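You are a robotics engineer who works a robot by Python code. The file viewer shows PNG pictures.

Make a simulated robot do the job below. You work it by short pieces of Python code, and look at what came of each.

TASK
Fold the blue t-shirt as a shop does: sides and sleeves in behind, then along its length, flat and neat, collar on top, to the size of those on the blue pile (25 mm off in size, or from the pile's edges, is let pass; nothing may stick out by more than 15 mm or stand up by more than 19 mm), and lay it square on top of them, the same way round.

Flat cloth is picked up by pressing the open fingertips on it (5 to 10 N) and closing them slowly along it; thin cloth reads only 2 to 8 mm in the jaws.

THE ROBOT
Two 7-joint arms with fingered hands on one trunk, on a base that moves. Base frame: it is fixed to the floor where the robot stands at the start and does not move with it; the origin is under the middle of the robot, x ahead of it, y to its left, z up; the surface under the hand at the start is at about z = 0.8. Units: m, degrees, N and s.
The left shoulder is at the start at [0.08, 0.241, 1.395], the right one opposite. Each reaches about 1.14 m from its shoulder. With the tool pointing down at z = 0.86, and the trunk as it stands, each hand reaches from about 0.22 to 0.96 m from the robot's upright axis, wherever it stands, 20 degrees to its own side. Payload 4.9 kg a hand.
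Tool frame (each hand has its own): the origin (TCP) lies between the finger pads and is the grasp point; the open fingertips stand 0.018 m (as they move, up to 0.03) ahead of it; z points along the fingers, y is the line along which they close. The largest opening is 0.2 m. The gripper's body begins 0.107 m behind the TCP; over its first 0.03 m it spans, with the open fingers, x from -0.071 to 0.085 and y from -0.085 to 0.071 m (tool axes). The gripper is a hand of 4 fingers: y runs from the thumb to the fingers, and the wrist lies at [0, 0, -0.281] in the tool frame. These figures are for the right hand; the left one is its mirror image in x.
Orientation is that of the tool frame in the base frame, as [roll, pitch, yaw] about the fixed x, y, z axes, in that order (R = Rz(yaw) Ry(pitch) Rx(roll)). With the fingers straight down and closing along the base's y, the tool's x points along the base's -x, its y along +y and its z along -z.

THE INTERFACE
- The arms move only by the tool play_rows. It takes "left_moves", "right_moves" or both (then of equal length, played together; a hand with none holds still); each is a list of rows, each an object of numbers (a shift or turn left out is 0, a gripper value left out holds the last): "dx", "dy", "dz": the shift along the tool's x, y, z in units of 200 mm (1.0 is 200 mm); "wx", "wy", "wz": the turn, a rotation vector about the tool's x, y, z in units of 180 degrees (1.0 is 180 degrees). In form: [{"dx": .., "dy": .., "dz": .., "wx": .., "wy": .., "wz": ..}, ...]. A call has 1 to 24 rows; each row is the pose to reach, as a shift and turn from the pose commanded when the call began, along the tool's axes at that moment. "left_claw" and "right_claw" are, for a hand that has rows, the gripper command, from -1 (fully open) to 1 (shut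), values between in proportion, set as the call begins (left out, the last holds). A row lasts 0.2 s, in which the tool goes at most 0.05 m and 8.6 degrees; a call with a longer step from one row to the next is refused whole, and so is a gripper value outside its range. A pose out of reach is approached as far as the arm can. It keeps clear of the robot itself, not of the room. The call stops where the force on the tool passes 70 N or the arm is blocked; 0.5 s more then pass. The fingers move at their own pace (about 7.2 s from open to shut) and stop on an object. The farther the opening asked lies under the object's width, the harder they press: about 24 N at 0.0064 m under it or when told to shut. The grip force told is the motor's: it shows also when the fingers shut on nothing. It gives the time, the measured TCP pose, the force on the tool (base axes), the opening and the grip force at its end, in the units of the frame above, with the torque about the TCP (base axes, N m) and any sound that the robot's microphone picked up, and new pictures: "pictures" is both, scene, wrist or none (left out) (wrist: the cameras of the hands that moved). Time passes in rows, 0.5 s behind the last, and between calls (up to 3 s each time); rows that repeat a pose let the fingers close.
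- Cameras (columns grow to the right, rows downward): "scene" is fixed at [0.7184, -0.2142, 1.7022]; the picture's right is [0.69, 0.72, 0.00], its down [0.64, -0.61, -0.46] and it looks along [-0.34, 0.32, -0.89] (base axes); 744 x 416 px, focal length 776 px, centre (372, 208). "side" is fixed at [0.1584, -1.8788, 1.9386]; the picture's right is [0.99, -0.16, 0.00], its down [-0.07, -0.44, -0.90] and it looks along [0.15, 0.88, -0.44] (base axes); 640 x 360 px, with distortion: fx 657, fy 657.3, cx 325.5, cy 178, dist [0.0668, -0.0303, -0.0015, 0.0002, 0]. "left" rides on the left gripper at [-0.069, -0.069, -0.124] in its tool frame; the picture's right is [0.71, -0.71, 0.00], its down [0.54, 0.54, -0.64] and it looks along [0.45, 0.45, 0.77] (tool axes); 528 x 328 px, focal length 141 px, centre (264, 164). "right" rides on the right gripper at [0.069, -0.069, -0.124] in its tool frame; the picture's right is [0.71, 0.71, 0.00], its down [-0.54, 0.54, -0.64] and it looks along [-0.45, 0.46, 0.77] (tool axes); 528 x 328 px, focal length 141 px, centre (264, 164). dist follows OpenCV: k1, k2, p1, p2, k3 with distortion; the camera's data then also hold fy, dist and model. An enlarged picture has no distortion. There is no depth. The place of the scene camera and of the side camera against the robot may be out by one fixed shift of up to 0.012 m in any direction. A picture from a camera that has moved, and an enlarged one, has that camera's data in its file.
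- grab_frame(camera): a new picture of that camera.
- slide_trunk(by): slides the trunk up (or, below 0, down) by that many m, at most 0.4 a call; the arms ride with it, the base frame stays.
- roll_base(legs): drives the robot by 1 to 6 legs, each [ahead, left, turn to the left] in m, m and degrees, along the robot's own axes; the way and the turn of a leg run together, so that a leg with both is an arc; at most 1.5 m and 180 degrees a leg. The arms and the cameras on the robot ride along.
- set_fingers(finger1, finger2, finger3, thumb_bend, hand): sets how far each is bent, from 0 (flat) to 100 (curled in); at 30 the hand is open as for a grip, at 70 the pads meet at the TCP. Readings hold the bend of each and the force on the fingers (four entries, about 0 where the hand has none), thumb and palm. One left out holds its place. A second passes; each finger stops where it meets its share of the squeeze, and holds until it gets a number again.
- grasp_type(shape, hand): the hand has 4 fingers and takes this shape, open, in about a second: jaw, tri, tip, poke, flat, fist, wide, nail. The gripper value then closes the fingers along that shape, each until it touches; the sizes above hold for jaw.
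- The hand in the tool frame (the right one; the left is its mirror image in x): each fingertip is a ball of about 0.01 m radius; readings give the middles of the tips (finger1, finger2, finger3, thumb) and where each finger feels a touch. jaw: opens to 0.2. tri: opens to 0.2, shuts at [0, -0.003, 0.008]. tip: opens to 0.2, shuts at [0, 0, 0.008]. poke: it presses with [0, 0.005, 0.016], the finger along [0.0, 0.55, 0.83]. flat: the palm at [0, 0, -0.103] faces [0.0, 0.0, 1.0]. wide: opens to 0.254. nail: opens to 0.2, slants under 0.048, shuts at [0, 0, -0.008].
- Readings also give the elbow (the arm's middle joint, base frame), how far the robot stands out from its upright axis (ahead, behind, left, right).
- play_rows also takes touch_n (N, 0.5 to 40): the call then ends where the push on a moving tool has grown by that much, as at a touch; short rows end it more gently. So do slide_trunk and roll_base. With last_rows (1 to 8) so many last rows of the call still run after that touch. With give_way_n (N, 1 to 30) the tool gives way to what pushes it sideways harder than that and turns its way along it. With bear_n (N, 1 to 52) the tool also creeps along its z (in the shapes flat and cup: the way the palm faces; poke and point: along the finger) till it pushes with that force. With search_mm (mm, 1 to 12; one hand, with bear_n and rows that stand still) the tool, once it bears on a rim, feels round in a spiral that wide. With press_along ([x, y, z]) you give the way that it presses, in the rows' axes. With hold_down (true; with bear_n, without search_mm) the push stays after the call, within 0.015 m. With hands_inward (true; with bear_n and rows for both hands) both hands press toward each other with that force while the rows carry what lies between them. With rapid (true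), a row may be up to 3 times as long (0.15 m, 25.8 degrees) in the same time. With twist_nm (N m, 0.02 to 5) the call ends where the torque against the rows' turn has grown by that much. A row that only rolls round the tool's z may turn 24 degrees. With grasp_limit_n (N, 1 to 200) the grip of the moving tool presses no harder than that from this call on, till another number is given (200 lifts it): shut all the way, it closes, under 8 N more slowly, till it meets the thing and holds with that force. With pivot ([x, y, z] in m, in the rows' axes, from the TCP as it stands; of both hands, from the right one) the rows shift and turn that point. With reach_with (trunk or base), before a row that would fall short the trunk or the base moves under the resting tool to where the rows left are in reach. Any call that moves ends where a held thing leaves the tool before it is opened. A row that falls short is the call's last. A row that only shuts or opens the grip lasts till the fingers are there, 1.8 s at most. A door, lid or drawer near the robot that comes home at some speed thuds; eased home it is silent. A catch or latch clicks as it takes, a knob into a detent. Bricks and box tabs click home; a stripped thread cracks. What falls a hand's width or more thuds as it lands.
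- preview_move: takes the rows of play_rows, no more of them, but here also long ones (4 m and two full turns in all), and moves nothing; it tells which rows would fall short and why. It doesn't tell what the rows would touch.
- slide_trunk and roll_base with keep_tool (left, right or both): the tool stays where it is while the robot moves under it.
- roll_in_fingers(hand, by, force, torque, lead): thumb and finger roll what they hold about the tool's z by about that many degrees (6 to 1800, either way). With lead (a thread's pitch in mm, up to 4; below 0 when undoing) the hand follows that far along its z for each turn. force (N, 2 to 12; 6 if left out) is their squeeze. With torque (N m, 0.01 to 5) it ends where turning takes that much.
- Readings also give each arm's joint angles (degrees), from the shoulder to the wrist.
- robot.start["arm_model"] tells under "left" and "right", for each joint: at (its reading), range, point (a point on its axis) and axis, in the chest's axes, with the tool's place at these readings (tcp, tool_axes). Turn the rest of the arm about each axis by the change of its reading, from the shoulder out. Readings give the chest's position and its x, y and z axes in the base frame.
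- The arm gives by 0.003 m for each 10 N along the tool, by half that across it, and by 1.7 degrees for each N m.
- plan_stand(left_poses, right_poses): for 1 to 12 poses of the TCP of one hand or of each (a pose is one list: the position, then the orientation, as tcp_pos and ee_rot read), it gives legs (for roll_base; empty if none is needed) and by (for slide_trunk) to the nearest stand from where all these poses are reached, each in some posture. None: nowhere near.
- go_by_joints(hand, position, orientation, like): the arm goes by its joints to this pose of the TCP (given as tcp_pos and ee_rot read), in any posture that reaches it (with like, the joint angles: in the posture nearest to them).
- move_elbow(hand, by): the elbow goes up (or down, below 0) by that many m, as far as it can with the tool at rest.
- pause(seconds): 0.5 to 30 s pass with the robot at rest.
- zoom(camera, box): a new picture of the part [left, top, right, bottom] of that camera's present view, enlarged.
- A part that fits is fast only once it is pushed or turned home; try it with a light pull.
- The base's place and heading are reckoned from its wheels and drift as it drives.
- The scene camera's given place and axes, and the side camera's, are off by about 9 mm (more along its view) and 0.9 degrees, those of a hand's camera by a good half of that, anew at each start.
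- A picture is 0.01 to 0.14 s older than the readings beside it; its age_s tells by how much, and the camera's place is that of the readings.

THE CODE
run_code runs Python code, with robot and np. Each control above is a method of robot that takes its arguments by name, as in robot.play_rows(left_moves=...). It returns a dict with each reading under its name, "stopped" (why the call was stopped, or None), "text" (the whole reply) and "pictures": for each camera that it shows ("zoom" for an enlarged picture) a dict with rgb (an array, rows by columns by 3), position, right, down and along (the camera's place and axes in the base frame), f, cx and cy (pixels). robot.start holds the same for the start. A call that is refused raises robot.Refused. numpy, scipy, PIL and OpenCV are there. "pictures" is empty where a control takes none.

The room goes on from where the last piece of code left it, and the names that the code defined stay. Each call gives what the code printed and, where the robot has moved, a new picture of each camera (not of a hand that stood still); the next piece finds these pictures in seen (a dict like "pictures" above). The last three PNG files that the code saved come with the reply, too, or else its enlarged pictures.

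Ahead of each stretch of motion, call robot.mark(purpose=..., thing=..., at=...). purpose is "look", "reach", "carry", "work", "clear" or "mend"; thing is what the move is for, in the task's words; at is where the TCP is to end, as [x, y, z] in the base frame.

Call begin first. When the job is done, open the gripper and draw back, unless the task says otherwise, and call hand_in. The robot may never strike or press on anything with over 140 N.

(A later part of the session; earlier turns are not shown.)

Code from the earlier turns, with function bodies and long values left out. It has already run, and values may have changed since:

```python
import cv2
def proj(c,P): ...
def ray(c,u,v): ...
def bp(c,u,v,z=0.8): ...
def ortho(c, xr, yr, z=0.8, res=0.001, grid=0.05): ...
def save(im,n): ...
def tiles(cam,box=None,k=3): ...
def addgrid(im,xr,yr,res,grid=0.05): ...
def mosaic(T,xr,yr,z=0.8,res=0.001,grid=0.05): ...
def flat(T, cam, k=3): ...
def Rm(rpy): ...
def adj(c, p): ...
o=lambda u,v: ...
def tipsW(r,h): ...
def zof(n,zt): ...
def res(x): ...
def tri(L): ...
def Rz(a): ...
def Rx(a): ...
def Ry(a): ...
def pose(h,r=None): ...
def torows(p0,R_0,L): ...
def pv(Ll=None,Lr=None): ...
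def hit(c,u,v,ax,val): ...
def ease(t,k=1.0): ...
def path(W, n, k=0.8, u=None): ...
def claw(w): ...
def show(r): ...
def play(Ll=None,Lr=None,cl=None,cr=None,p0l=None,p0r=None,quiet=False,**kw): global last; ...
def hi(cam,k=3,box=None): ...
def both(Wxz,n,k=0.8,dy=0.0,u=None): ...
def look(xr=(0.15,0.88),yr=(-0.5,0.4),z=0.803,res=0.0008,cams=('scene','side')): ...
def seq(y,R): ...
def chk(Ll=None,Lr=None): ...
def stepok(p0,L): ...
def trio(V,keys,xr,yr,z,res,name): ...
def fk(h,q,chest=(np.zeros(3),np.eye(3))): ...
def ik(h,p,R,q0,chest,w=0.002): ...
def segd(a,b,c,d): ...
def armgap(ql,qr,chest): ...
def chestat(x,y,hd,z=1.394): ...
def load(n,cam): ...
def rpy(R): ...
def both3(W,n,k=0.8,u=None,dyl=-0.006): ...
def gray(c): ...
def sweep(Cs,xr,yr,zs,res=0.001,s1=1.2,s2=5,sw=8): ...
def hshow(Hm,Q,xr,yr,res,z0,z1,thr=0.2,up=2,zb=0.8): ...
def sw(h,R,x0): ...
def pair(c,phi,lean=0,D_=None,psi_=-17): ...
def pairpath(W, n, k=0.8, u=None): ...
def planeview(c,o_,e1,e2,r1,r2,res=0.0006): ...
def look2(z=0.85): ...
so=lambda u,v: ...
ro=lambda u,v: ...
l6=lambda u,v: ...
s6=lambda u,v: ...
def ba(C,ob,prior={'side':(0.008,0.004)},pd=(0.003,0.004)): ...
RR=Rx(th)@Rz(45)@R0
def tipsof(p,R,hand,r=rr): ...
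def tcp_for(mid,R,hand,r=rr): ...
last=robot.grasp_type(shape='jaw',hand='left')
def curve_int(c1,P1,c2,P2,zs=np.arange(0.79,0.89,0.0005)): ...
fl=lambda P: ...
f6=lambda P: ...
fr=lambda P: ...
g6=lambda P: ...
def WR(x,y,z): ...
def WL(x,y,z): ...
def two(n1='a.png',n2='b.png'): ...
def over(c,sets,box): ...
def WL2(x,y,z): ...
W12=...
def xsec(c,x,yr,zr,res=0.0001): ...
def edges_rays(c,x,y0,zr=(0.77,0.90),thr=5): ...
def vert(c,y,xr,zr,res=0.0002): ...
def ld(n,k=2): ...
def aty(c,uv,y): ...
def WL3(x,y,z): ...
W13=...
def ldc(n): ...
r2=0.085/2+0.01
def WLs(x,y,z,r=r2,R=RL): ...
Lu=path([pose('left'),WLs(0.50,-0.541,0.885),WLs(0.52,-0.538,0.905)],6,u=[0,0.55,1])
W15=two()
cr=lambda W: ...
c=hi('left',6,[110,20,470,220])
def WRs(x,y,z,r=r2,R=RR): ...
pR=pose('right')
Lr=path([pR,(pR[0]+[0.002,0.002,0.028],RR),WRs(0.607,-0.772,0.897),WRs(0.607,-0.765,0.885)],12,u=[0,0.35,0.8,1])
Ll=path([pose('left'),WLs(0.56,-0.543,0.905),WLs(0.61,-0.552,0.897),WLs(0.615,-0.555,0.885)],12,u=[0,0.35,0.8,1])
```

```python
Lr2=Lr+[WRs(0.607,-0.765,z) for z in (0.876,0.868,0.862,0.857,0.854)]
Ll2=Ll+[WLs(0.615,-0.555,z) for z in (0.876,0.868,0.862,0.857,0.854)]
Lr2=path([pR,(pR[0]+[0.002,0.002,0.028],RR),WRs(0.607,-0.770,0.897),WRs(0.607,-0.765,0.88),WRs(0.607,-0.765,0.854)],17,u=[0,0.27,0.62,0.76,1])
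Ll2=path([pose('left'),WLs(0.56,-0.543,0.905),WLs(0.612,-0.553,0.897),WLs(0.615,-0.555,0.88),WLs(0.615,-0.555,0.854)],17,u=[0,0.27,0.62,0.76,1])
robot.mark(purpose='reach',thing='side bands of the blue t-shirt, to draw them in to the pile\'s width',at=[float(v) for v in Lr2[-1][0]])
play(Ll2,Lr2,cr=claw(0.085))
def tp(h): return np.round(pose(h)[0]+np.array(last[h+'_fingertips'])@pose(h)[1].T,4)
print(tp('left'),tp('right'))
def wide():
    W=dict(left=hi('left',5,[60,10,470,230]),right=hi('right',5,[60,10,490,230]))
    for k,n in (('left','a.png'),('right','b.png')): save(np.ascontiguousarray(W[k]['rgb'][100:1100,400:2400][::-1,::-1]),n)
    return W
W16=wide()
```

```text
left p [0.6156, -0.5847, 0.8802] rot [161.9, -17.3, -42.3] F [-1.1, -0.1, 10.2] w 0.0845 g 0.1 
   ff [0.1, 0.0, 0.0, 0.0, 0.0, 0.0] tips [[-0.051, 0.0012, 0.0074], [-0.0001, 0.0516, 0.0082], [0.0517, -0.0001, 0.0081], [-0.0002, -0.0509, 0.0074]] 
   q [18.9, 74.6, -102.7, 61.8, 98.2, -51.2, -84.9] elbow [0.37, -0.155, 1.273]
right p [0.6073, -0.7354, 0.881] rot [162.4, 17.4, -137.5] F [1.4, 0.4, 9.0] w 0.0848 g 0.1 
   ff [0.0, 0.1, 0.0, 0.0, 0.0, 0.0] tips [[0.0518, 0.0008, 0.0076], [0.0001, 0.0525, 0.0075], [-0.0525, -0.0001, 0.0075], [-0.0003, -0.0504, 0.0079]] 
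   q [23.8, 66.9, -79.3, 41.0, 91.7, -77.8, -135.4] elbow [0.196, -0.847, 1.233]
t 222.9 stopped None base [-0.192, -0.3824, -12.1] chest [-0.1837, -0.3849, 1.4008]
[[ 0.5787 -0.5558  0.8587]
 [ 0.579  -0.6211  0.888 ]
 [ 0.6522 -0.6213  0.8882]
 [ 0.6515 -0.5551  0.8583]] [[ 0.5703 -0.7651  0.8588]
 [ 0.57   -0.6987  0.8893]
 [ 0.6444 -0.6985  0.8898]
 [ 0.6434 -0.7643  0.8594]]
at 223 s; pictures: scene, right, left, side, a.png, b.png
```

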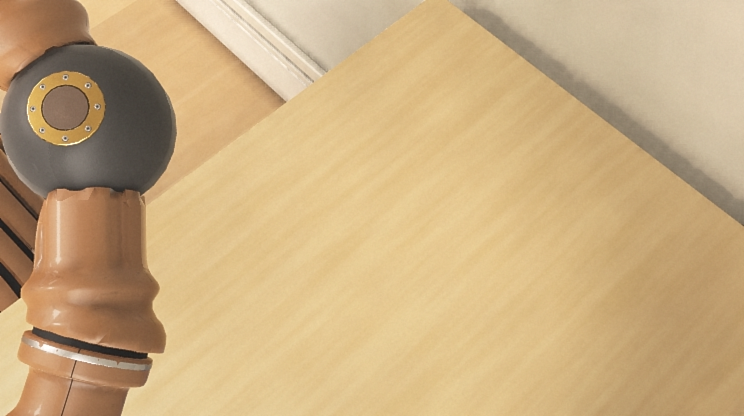

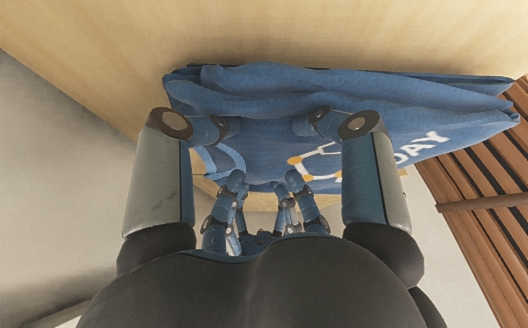

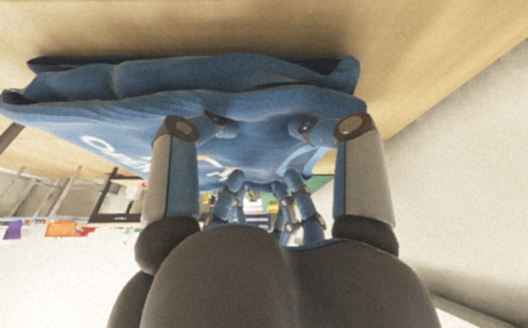

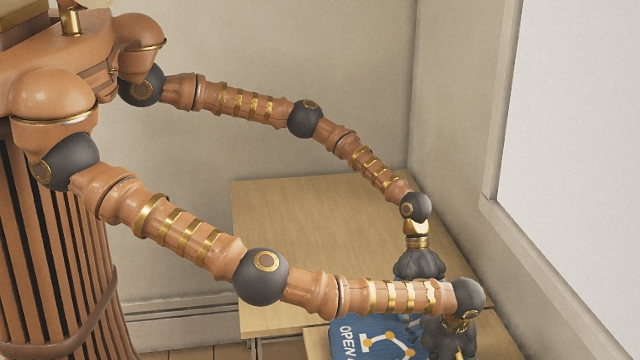

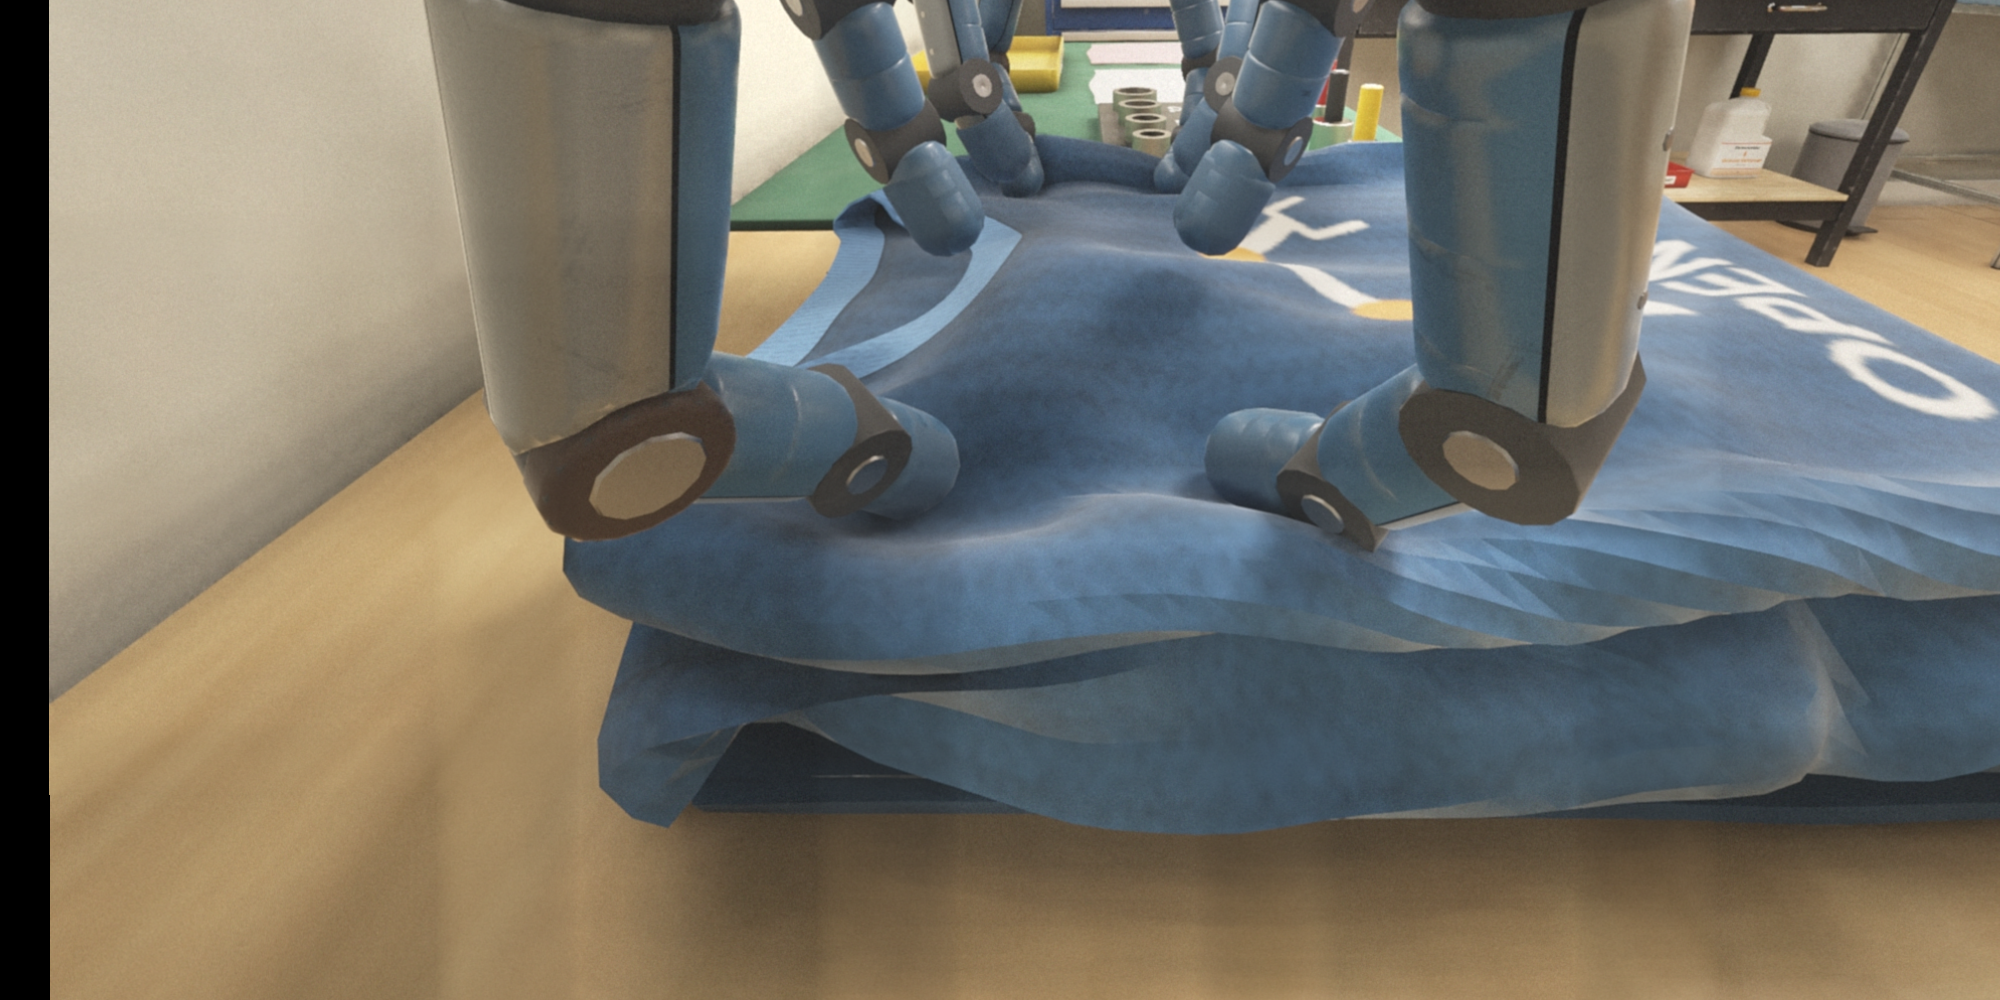

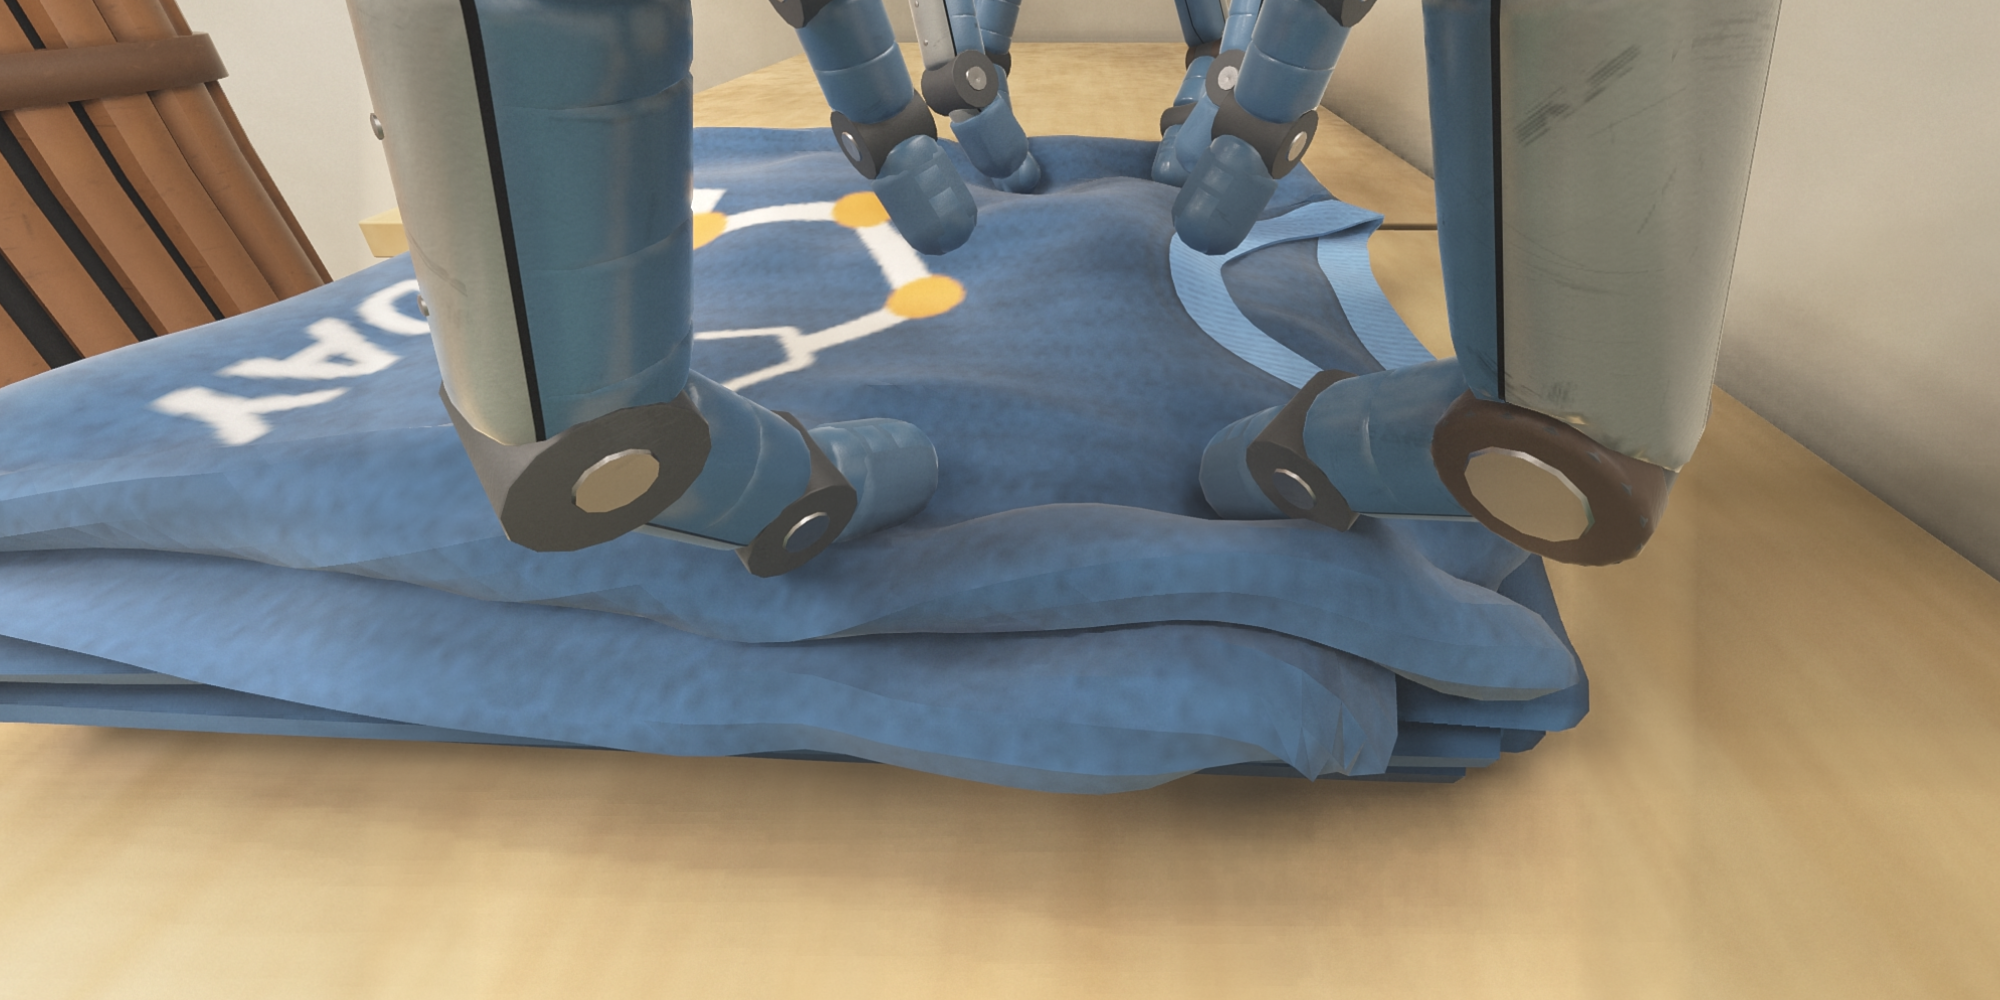

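```python
pl_,Rl_=pose('left'); pr_,Rr_=pose('right')
s=ease(np.arange(1,10)/9,0.8)
Ll=[(pl_+[0,-0.016*t,0.002*min(1,(i+1)/2)],Rl_) for i,t in enumerate(s)]
Lr=[(pr_+[0,0.016*t,0.002*min(1,(i+1)/2)],Rr_) for i,t in enumerate(s)]
robot.mark(purpose='work',thing='side bands of the blue t-shirt, draw them in to the pile\'s width',at=[float(v) for v in Lr[-1][0]])
play(Ll,Lr)
print(tp('left'),tp('right'))
W17=wide()
```

```text
left p [0.6161, -0.599, 0.8811] rot [162.1, -17.1, -42.3] F [-1.6, 2.8, 5.8] w 0.0851 g 0.2 
   ff [0.0, 0.0, 0.0, 0.1, 0.0, 0.0] tips [[-0.053, 0.0001, 0.0082], [-0.0001, 0.0516, 0.0082], [0.0517, -0.0001, 0.0081], [0.0, -0.0531, 0.0077]] 
   q [17.0, 74.5, -102.0, 60.2, 97.9, -51.7, -84.4] elbow [0.37, -0.169, 1.273]
right p [0.6068, -0.7197, 0.8799] rot [162.1, 17.3, -137.7] F [1.1, -1.5, 3.8] w 0.0762 g 0.2 
   ff [0.0, 0.0, 0.0, 0.1, 0.0, 0.1] tips [[0.0455, 0.0007, 0.0068], [-0.0002, 0.0451, 0.0065], [-0.0458, -0.0006, 0.0064], [-0.0008, -0.0472, 0.0069]] 
   q [23.7, 66.4, -79.2, 42.9, 91.1, -77.6, -133.3] elbow [0.195, -0.845, 1.229]
t 225.2 stopped None base [-0.1919, -0.3824, -12.1] chest [-0.1826, -0.3851, 1.4006]
[[ 0.5786 -0.5684  0.8581]
 [ 0.5795 -0.6355  0.8888]
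 [ 0.6527 -0.6356  0.8889]
 [ 0.6537 -0.5681  0.8585]] [[ 0.5742 -0.7456  0.8604]
 [ 0.575  -0.6879  0.8873]
 [ 0.6396 -0.688   0.8875]
 [ 0.6408 -0.7466  0.86  ]]
at 225 s; pictures: scene, right, left, side, a.png, b.png
```

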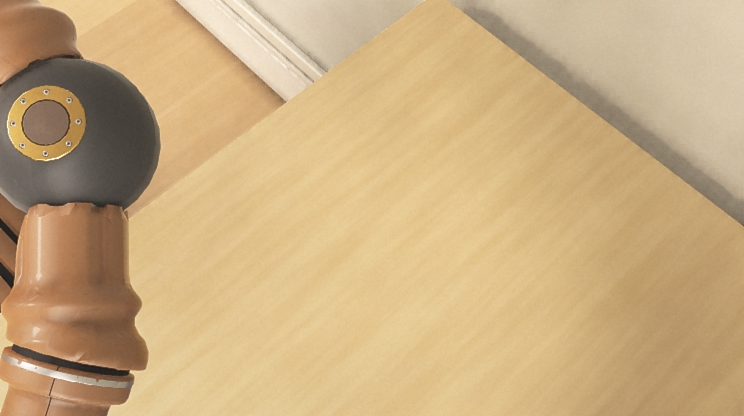

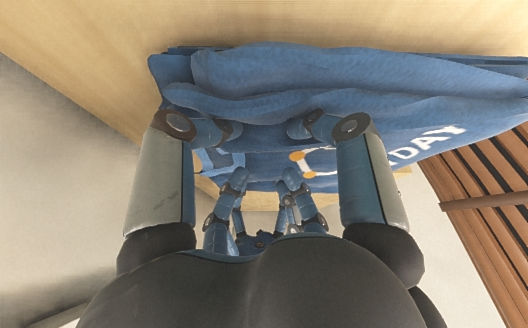

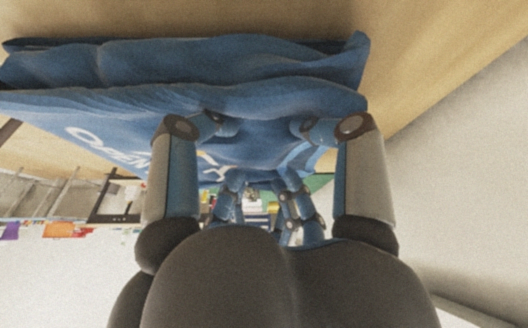

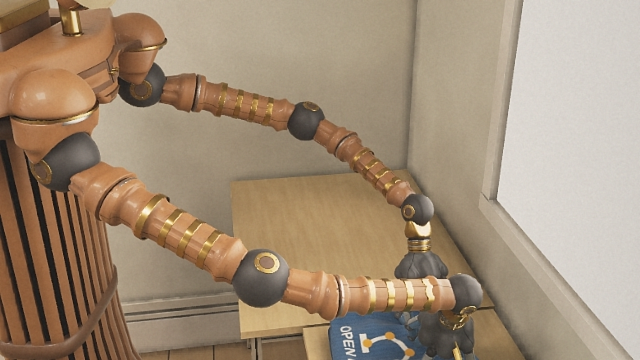

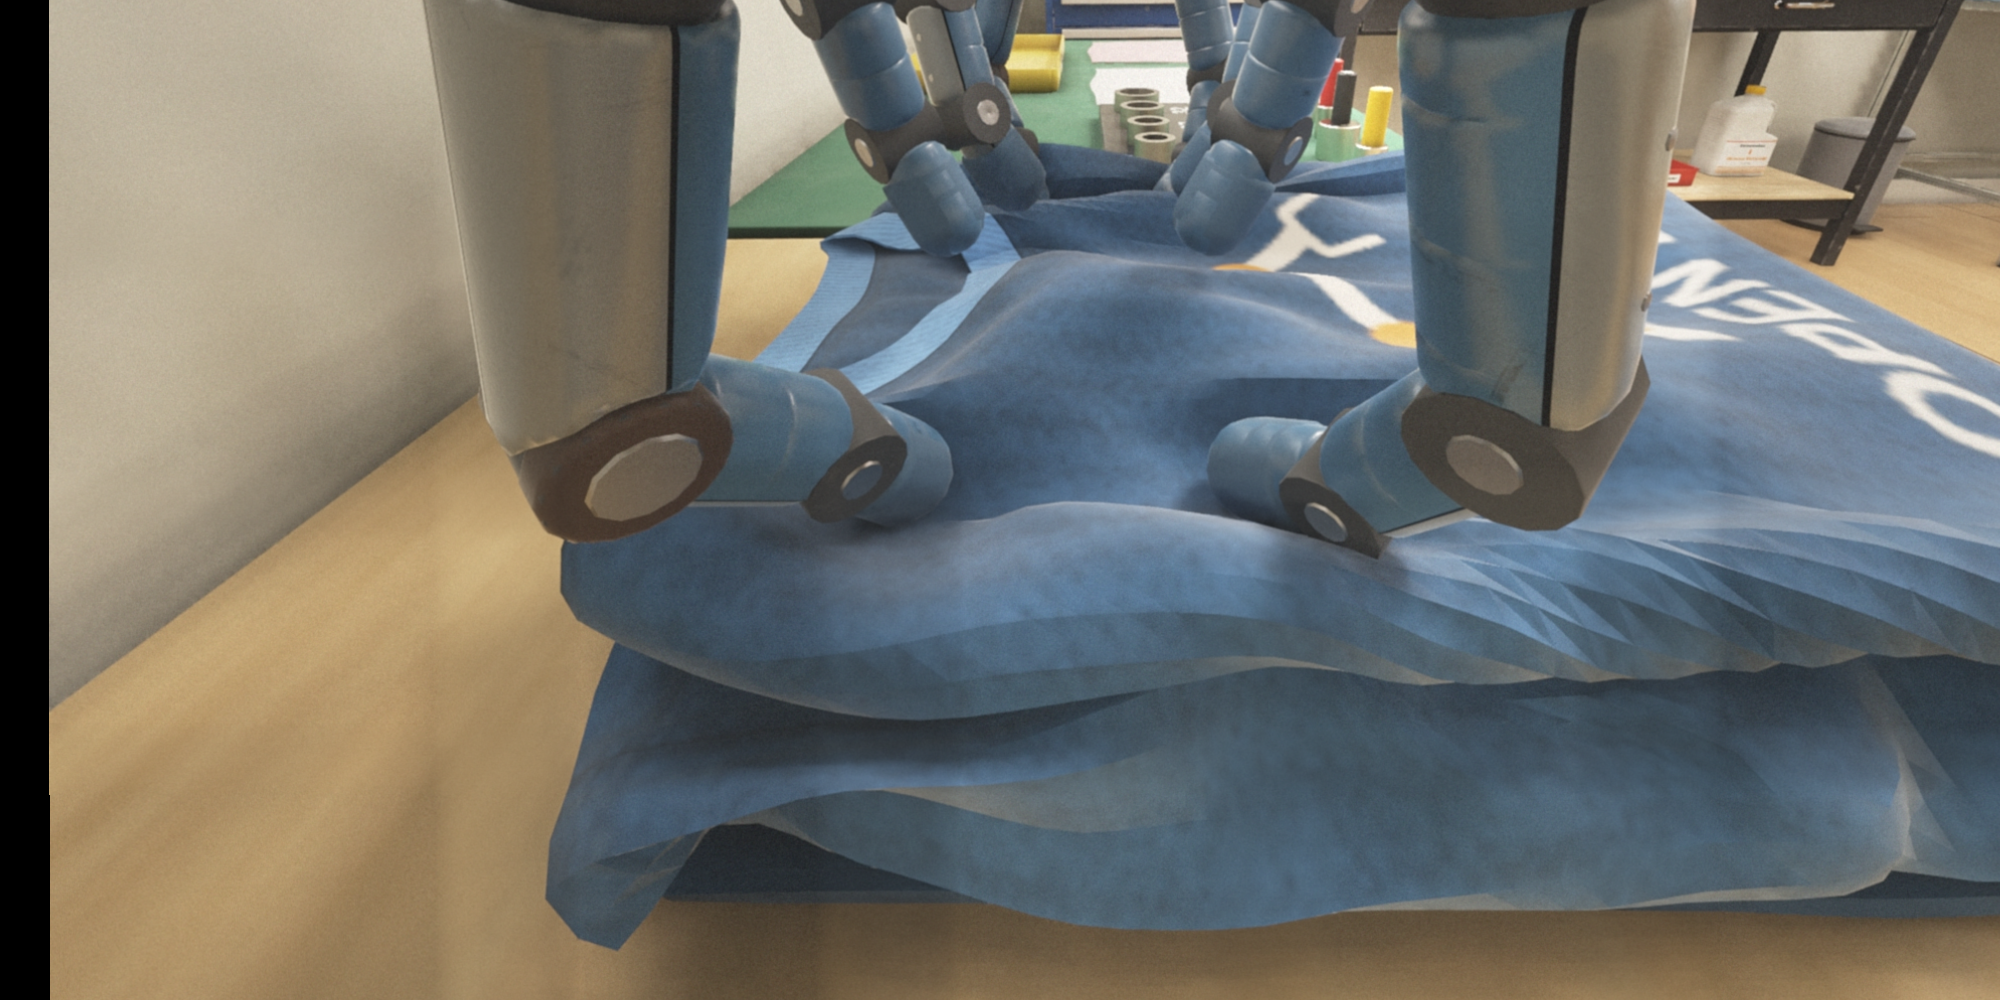

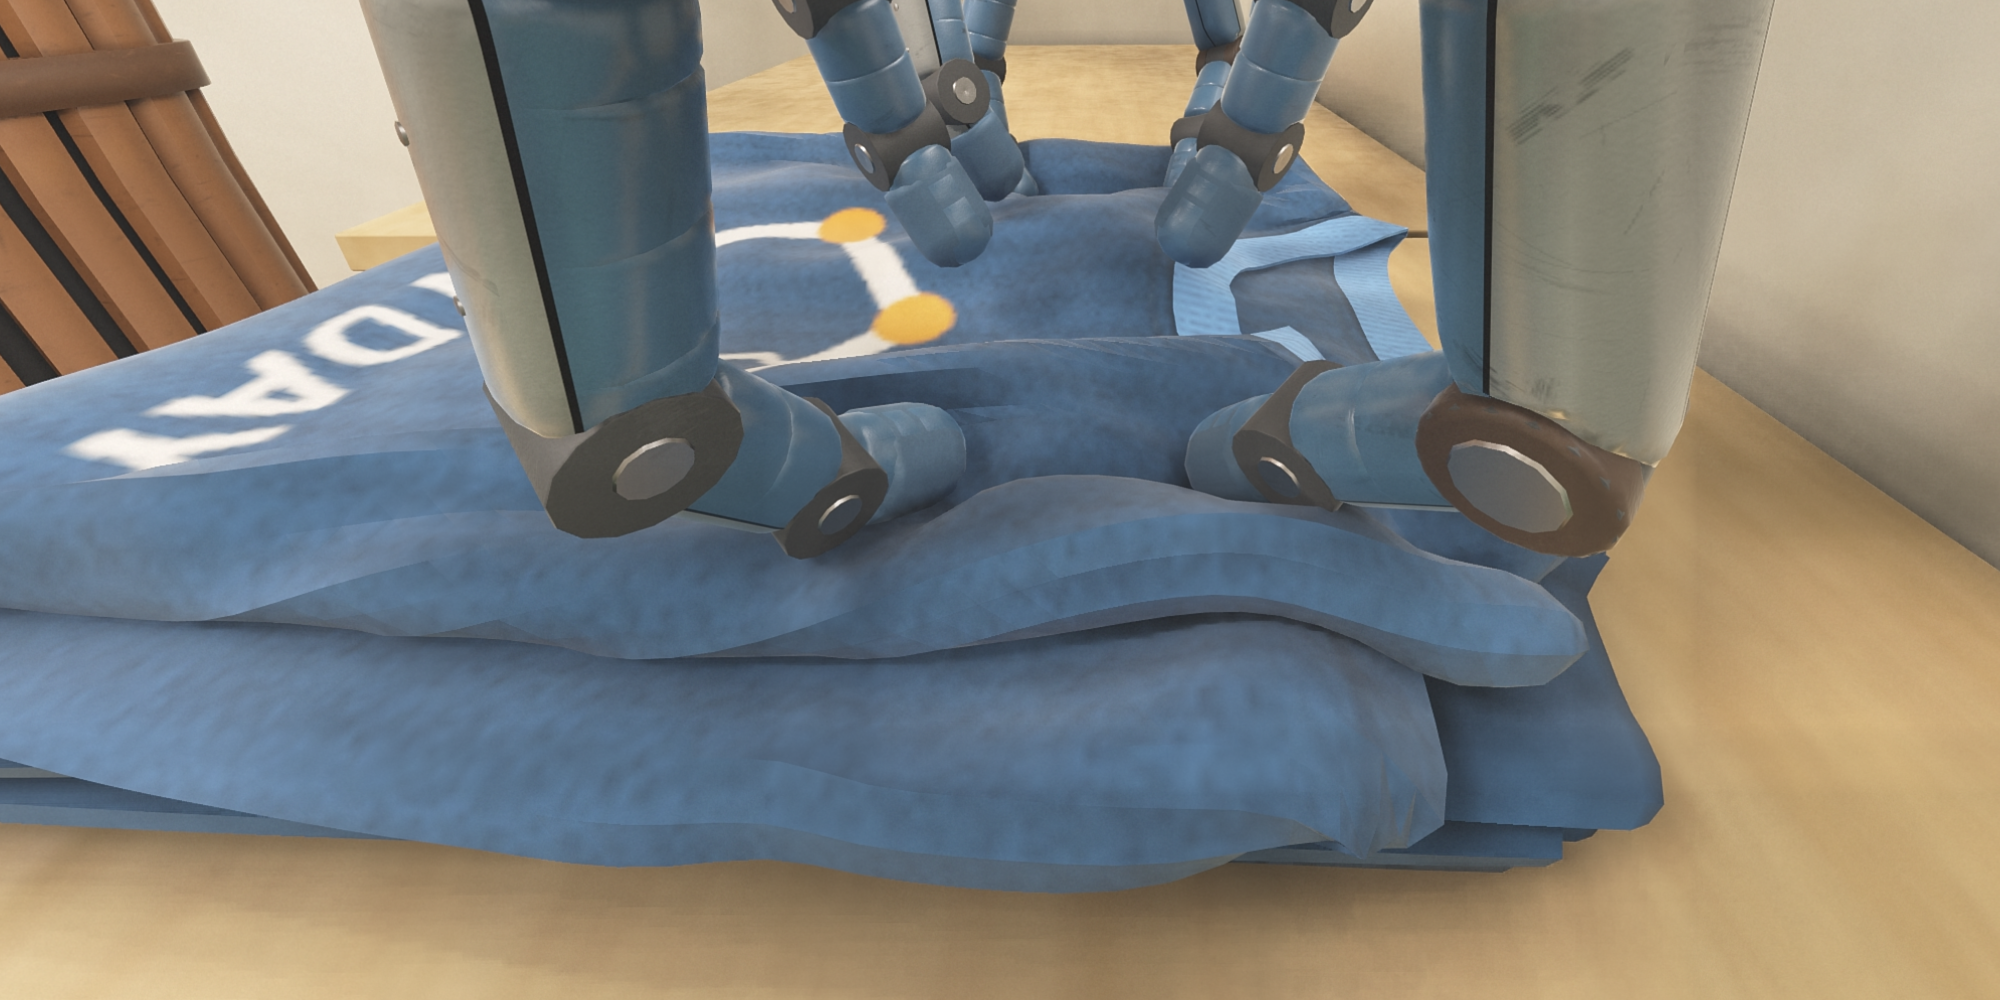

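```python
r3=0.06
pR=pose('right')
Lr=path([pR,(pR[0]+[0,-0.002,0.022],RR),WRs(0.598,-0.795,0.892,r3),WRs(0.596,-0.818,0.876,r3)],9,u=[0,0.3,0.7,1])
robot.mark(purpose='reach',thing='right flap of the blue t-shirt\'s bottom half',at=[float(v) for v in Lr[-1][0]])
play(None,Lr,cr=claw(0.10))
print(tp('left'),tp('right'))
W18=wide()
save(np.hstack([ortho(W18['right'],(0.36,0.72),(-0.84,-0.72),z=z,res=0.0004,grid=0.02) for z in (0.835,0.845,0.86)]),'a.png')
```

```text
left p [0.6158, -0.5999, 0.881] rot [162.0, -17.2, -42.2] F [-2.5, 1.7, 5.5] w 0.0861 g 0.1 
   ff [0.1, 0.1, 0.0, 0.1, 0.0, 0.0] tips [[-0.0514, -0.001, 0.008], [-0.0001, 0.0516, 0.0082], [0.0517, -0.0001, 0.0081], [0.0, -0.0531, 0.0077]] 
   q [17.0, 74.9, -102.6, 60.4, 98.6, -51.3, -84.3] elbow [0.371, -0.169, 1.274]
right p [0.5964, -0.7821, 0.9002] rot [161.4, 17.3, -137.8] F [-0.6, 2.0, 1.7] w 0.0997 g 0.1 
   ff [0.0, 0.0, 0.0, 0.0, 0.0, 0.0] tips [[0.0609, 0.0, 0.0087], [0.0001, 0.0597, 0.0085], [-0.0595, 0.0006, 0.0078], [-0.0001, -0.06, 0.0089]] 
   q [27.3, 68.4, -79.0, 41.1, 93.0, -81.1, -137.9] elbow [0.186, -0.87, 1.242]
t 228.3 stopped None base [-0.192, -0.3824, -12.1] chest [-0.1824, -0.3854, 1.399]
[[ 0.5801 -0.5696  0.8582]
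 [ 0.5793 -0.6364  0.8888]
 [ 0.6525 -0.6364  0.8889]
 [ 0.6533 -0.569   0.8583]] [[ 0.5533 -0.8175  0.8742]
 [ 0.5541 -0.7404  0.9107]
 [ 0.638  -0.7402  0.911 ]
 [ 0.6388 -0.8166  0.8739]]
at 228 s; pictures: scene, right, side, b.png, a.png
```

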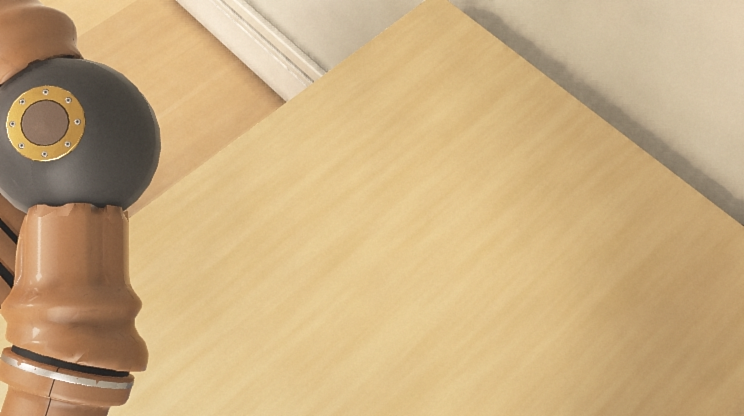

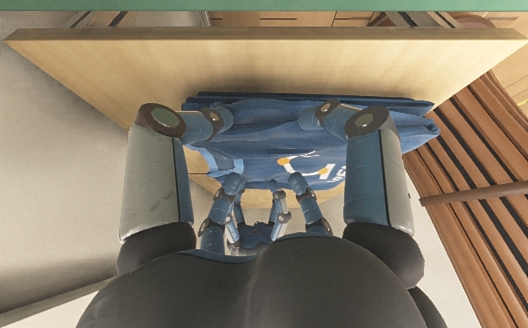

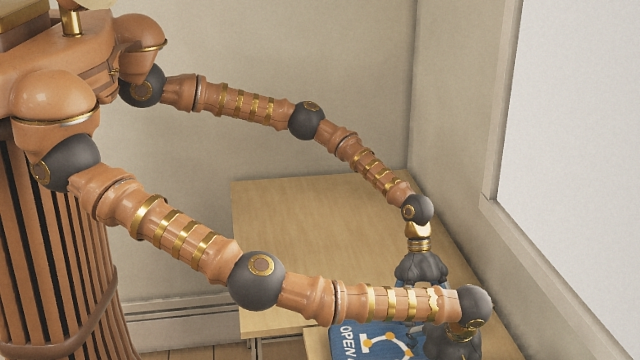

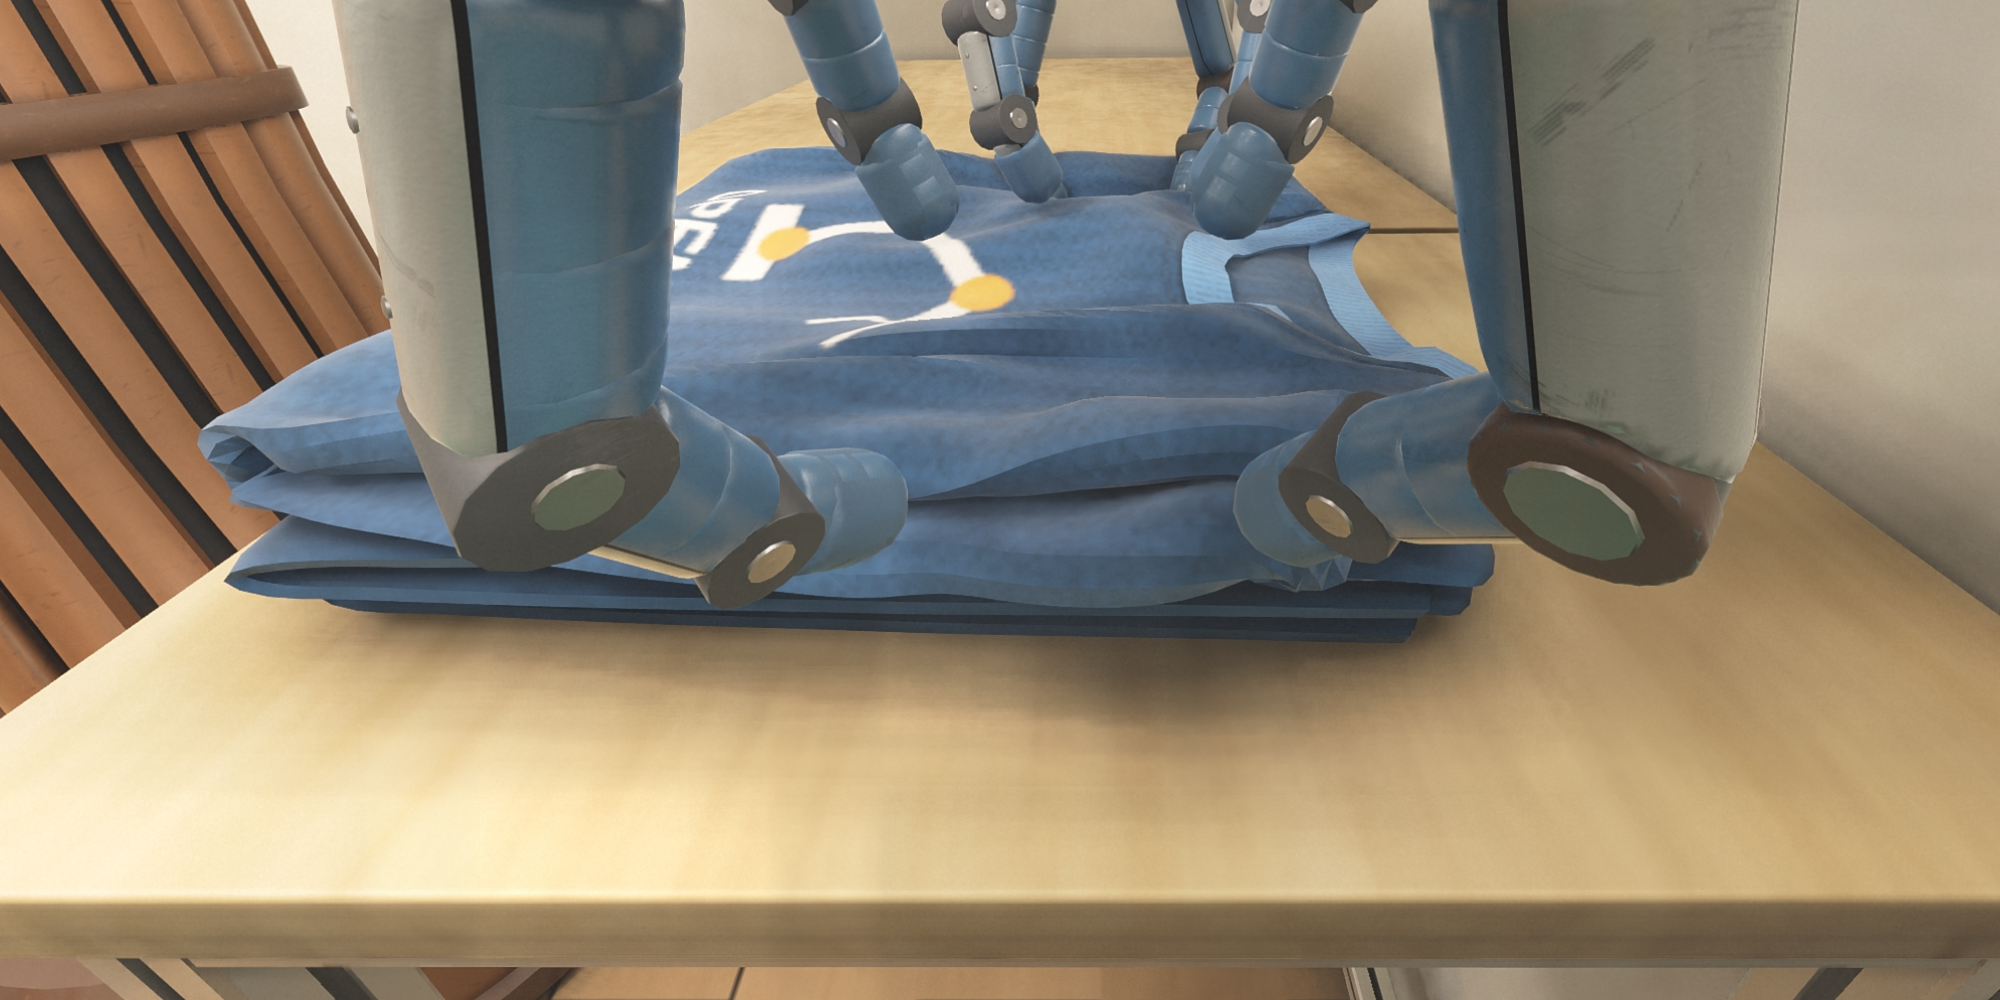

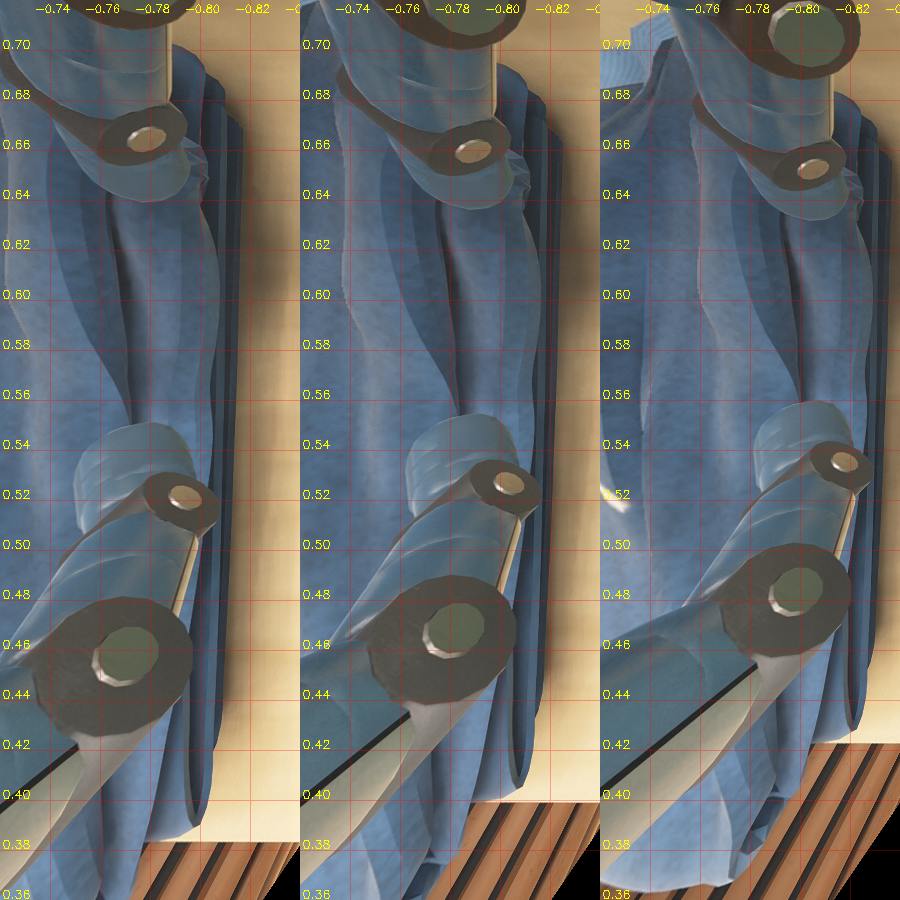

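```python
Lr=path([pose('right'),WRs(0.596,-0.813,0.858,r3),WRs(0.596,-0.806,0.8525,r3),WRs(0.596,-0.795,0.852,r3),WRs(0.596,-0.778,0.852,r3)],14,u=[0,0.28,0.45,0.65,1])
robot.mark(purpose='work',thing='right flap of the blue t-shirt\'s bottom half, stroke it in',at=[float(v) for v in Lr[-1][0]])
play(None,Lr)
print(tp('left'),tp('right'))
W19=wide()
save(np.hstack([ortho(W19['right'],(0.36,0.72),(-0.84,-0.72),z=z,res=0.0004,grid=0.02) for z in (0.835,0.845,0.86)]),'c.png')
```

```text
left p [0.6159, -0.5997, 0.8809] rot [162.0, -17.2, -42.3] F [-1.8, 1.4, 5.7] w 0.0855 g 0.0 
   ff [0.1, 0.0, 0.0, 0.0, 0.0, 0.1] tips [[-0.0515, 0.0004, 0.0074], [-0.0001, 0.0516, 0.0082], [0.0517, -0.0001, 0.0081], [-0.0002, -0.0523, 0.008]] 
   q [17.0, 74.8, -102.5, 60.2, 98.6, -51.3, -84.6] elbow [0.37, -0.169, 1.274]
right p [0.5969, -0.7443, 0.8789] rot [162.5, 17.3, -138.2] F [1.2, -3.0, 4.6] w 0.1 g 0.0 
   ff [0.1, 0.0, 0.0, 0.1, 0.0, 0.0] tips [[0.0595, 0.0, 0.0081], [0.0001, 0.0597, 0.0085], [-0.0595, 0.0006, 0.0078], [0.0002, -0.0589, 0.0063]] 
   q [26.9, 66.5, -80.6, 45.3, 91.4, -77.4, -133.3] elbow [0.183, -0.864, 1.228]
t 231.6 stopped None base [-0.1919, -0.3824, -12.1] chest [-0.183, -0.3853, 1.3999]
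[[ 0.5792 -0.5699  0.8591]
 [ 0.5793 -0.6362  0.8887]
 [ 0.6525 -0.6363  0.8888]
 [ 0.6528 -0.5693  0.8581]] [[ 0.5546 -0.7788  0.8538]
 [ 0.555  -0.702   0.8883]
 [ 0.6389 -0.7028  0.8897]
 [ 0.6382 -0.7802  0.8562]]
at 232 s; pictures: scene, right, side, a.png, b.png, c.png
```

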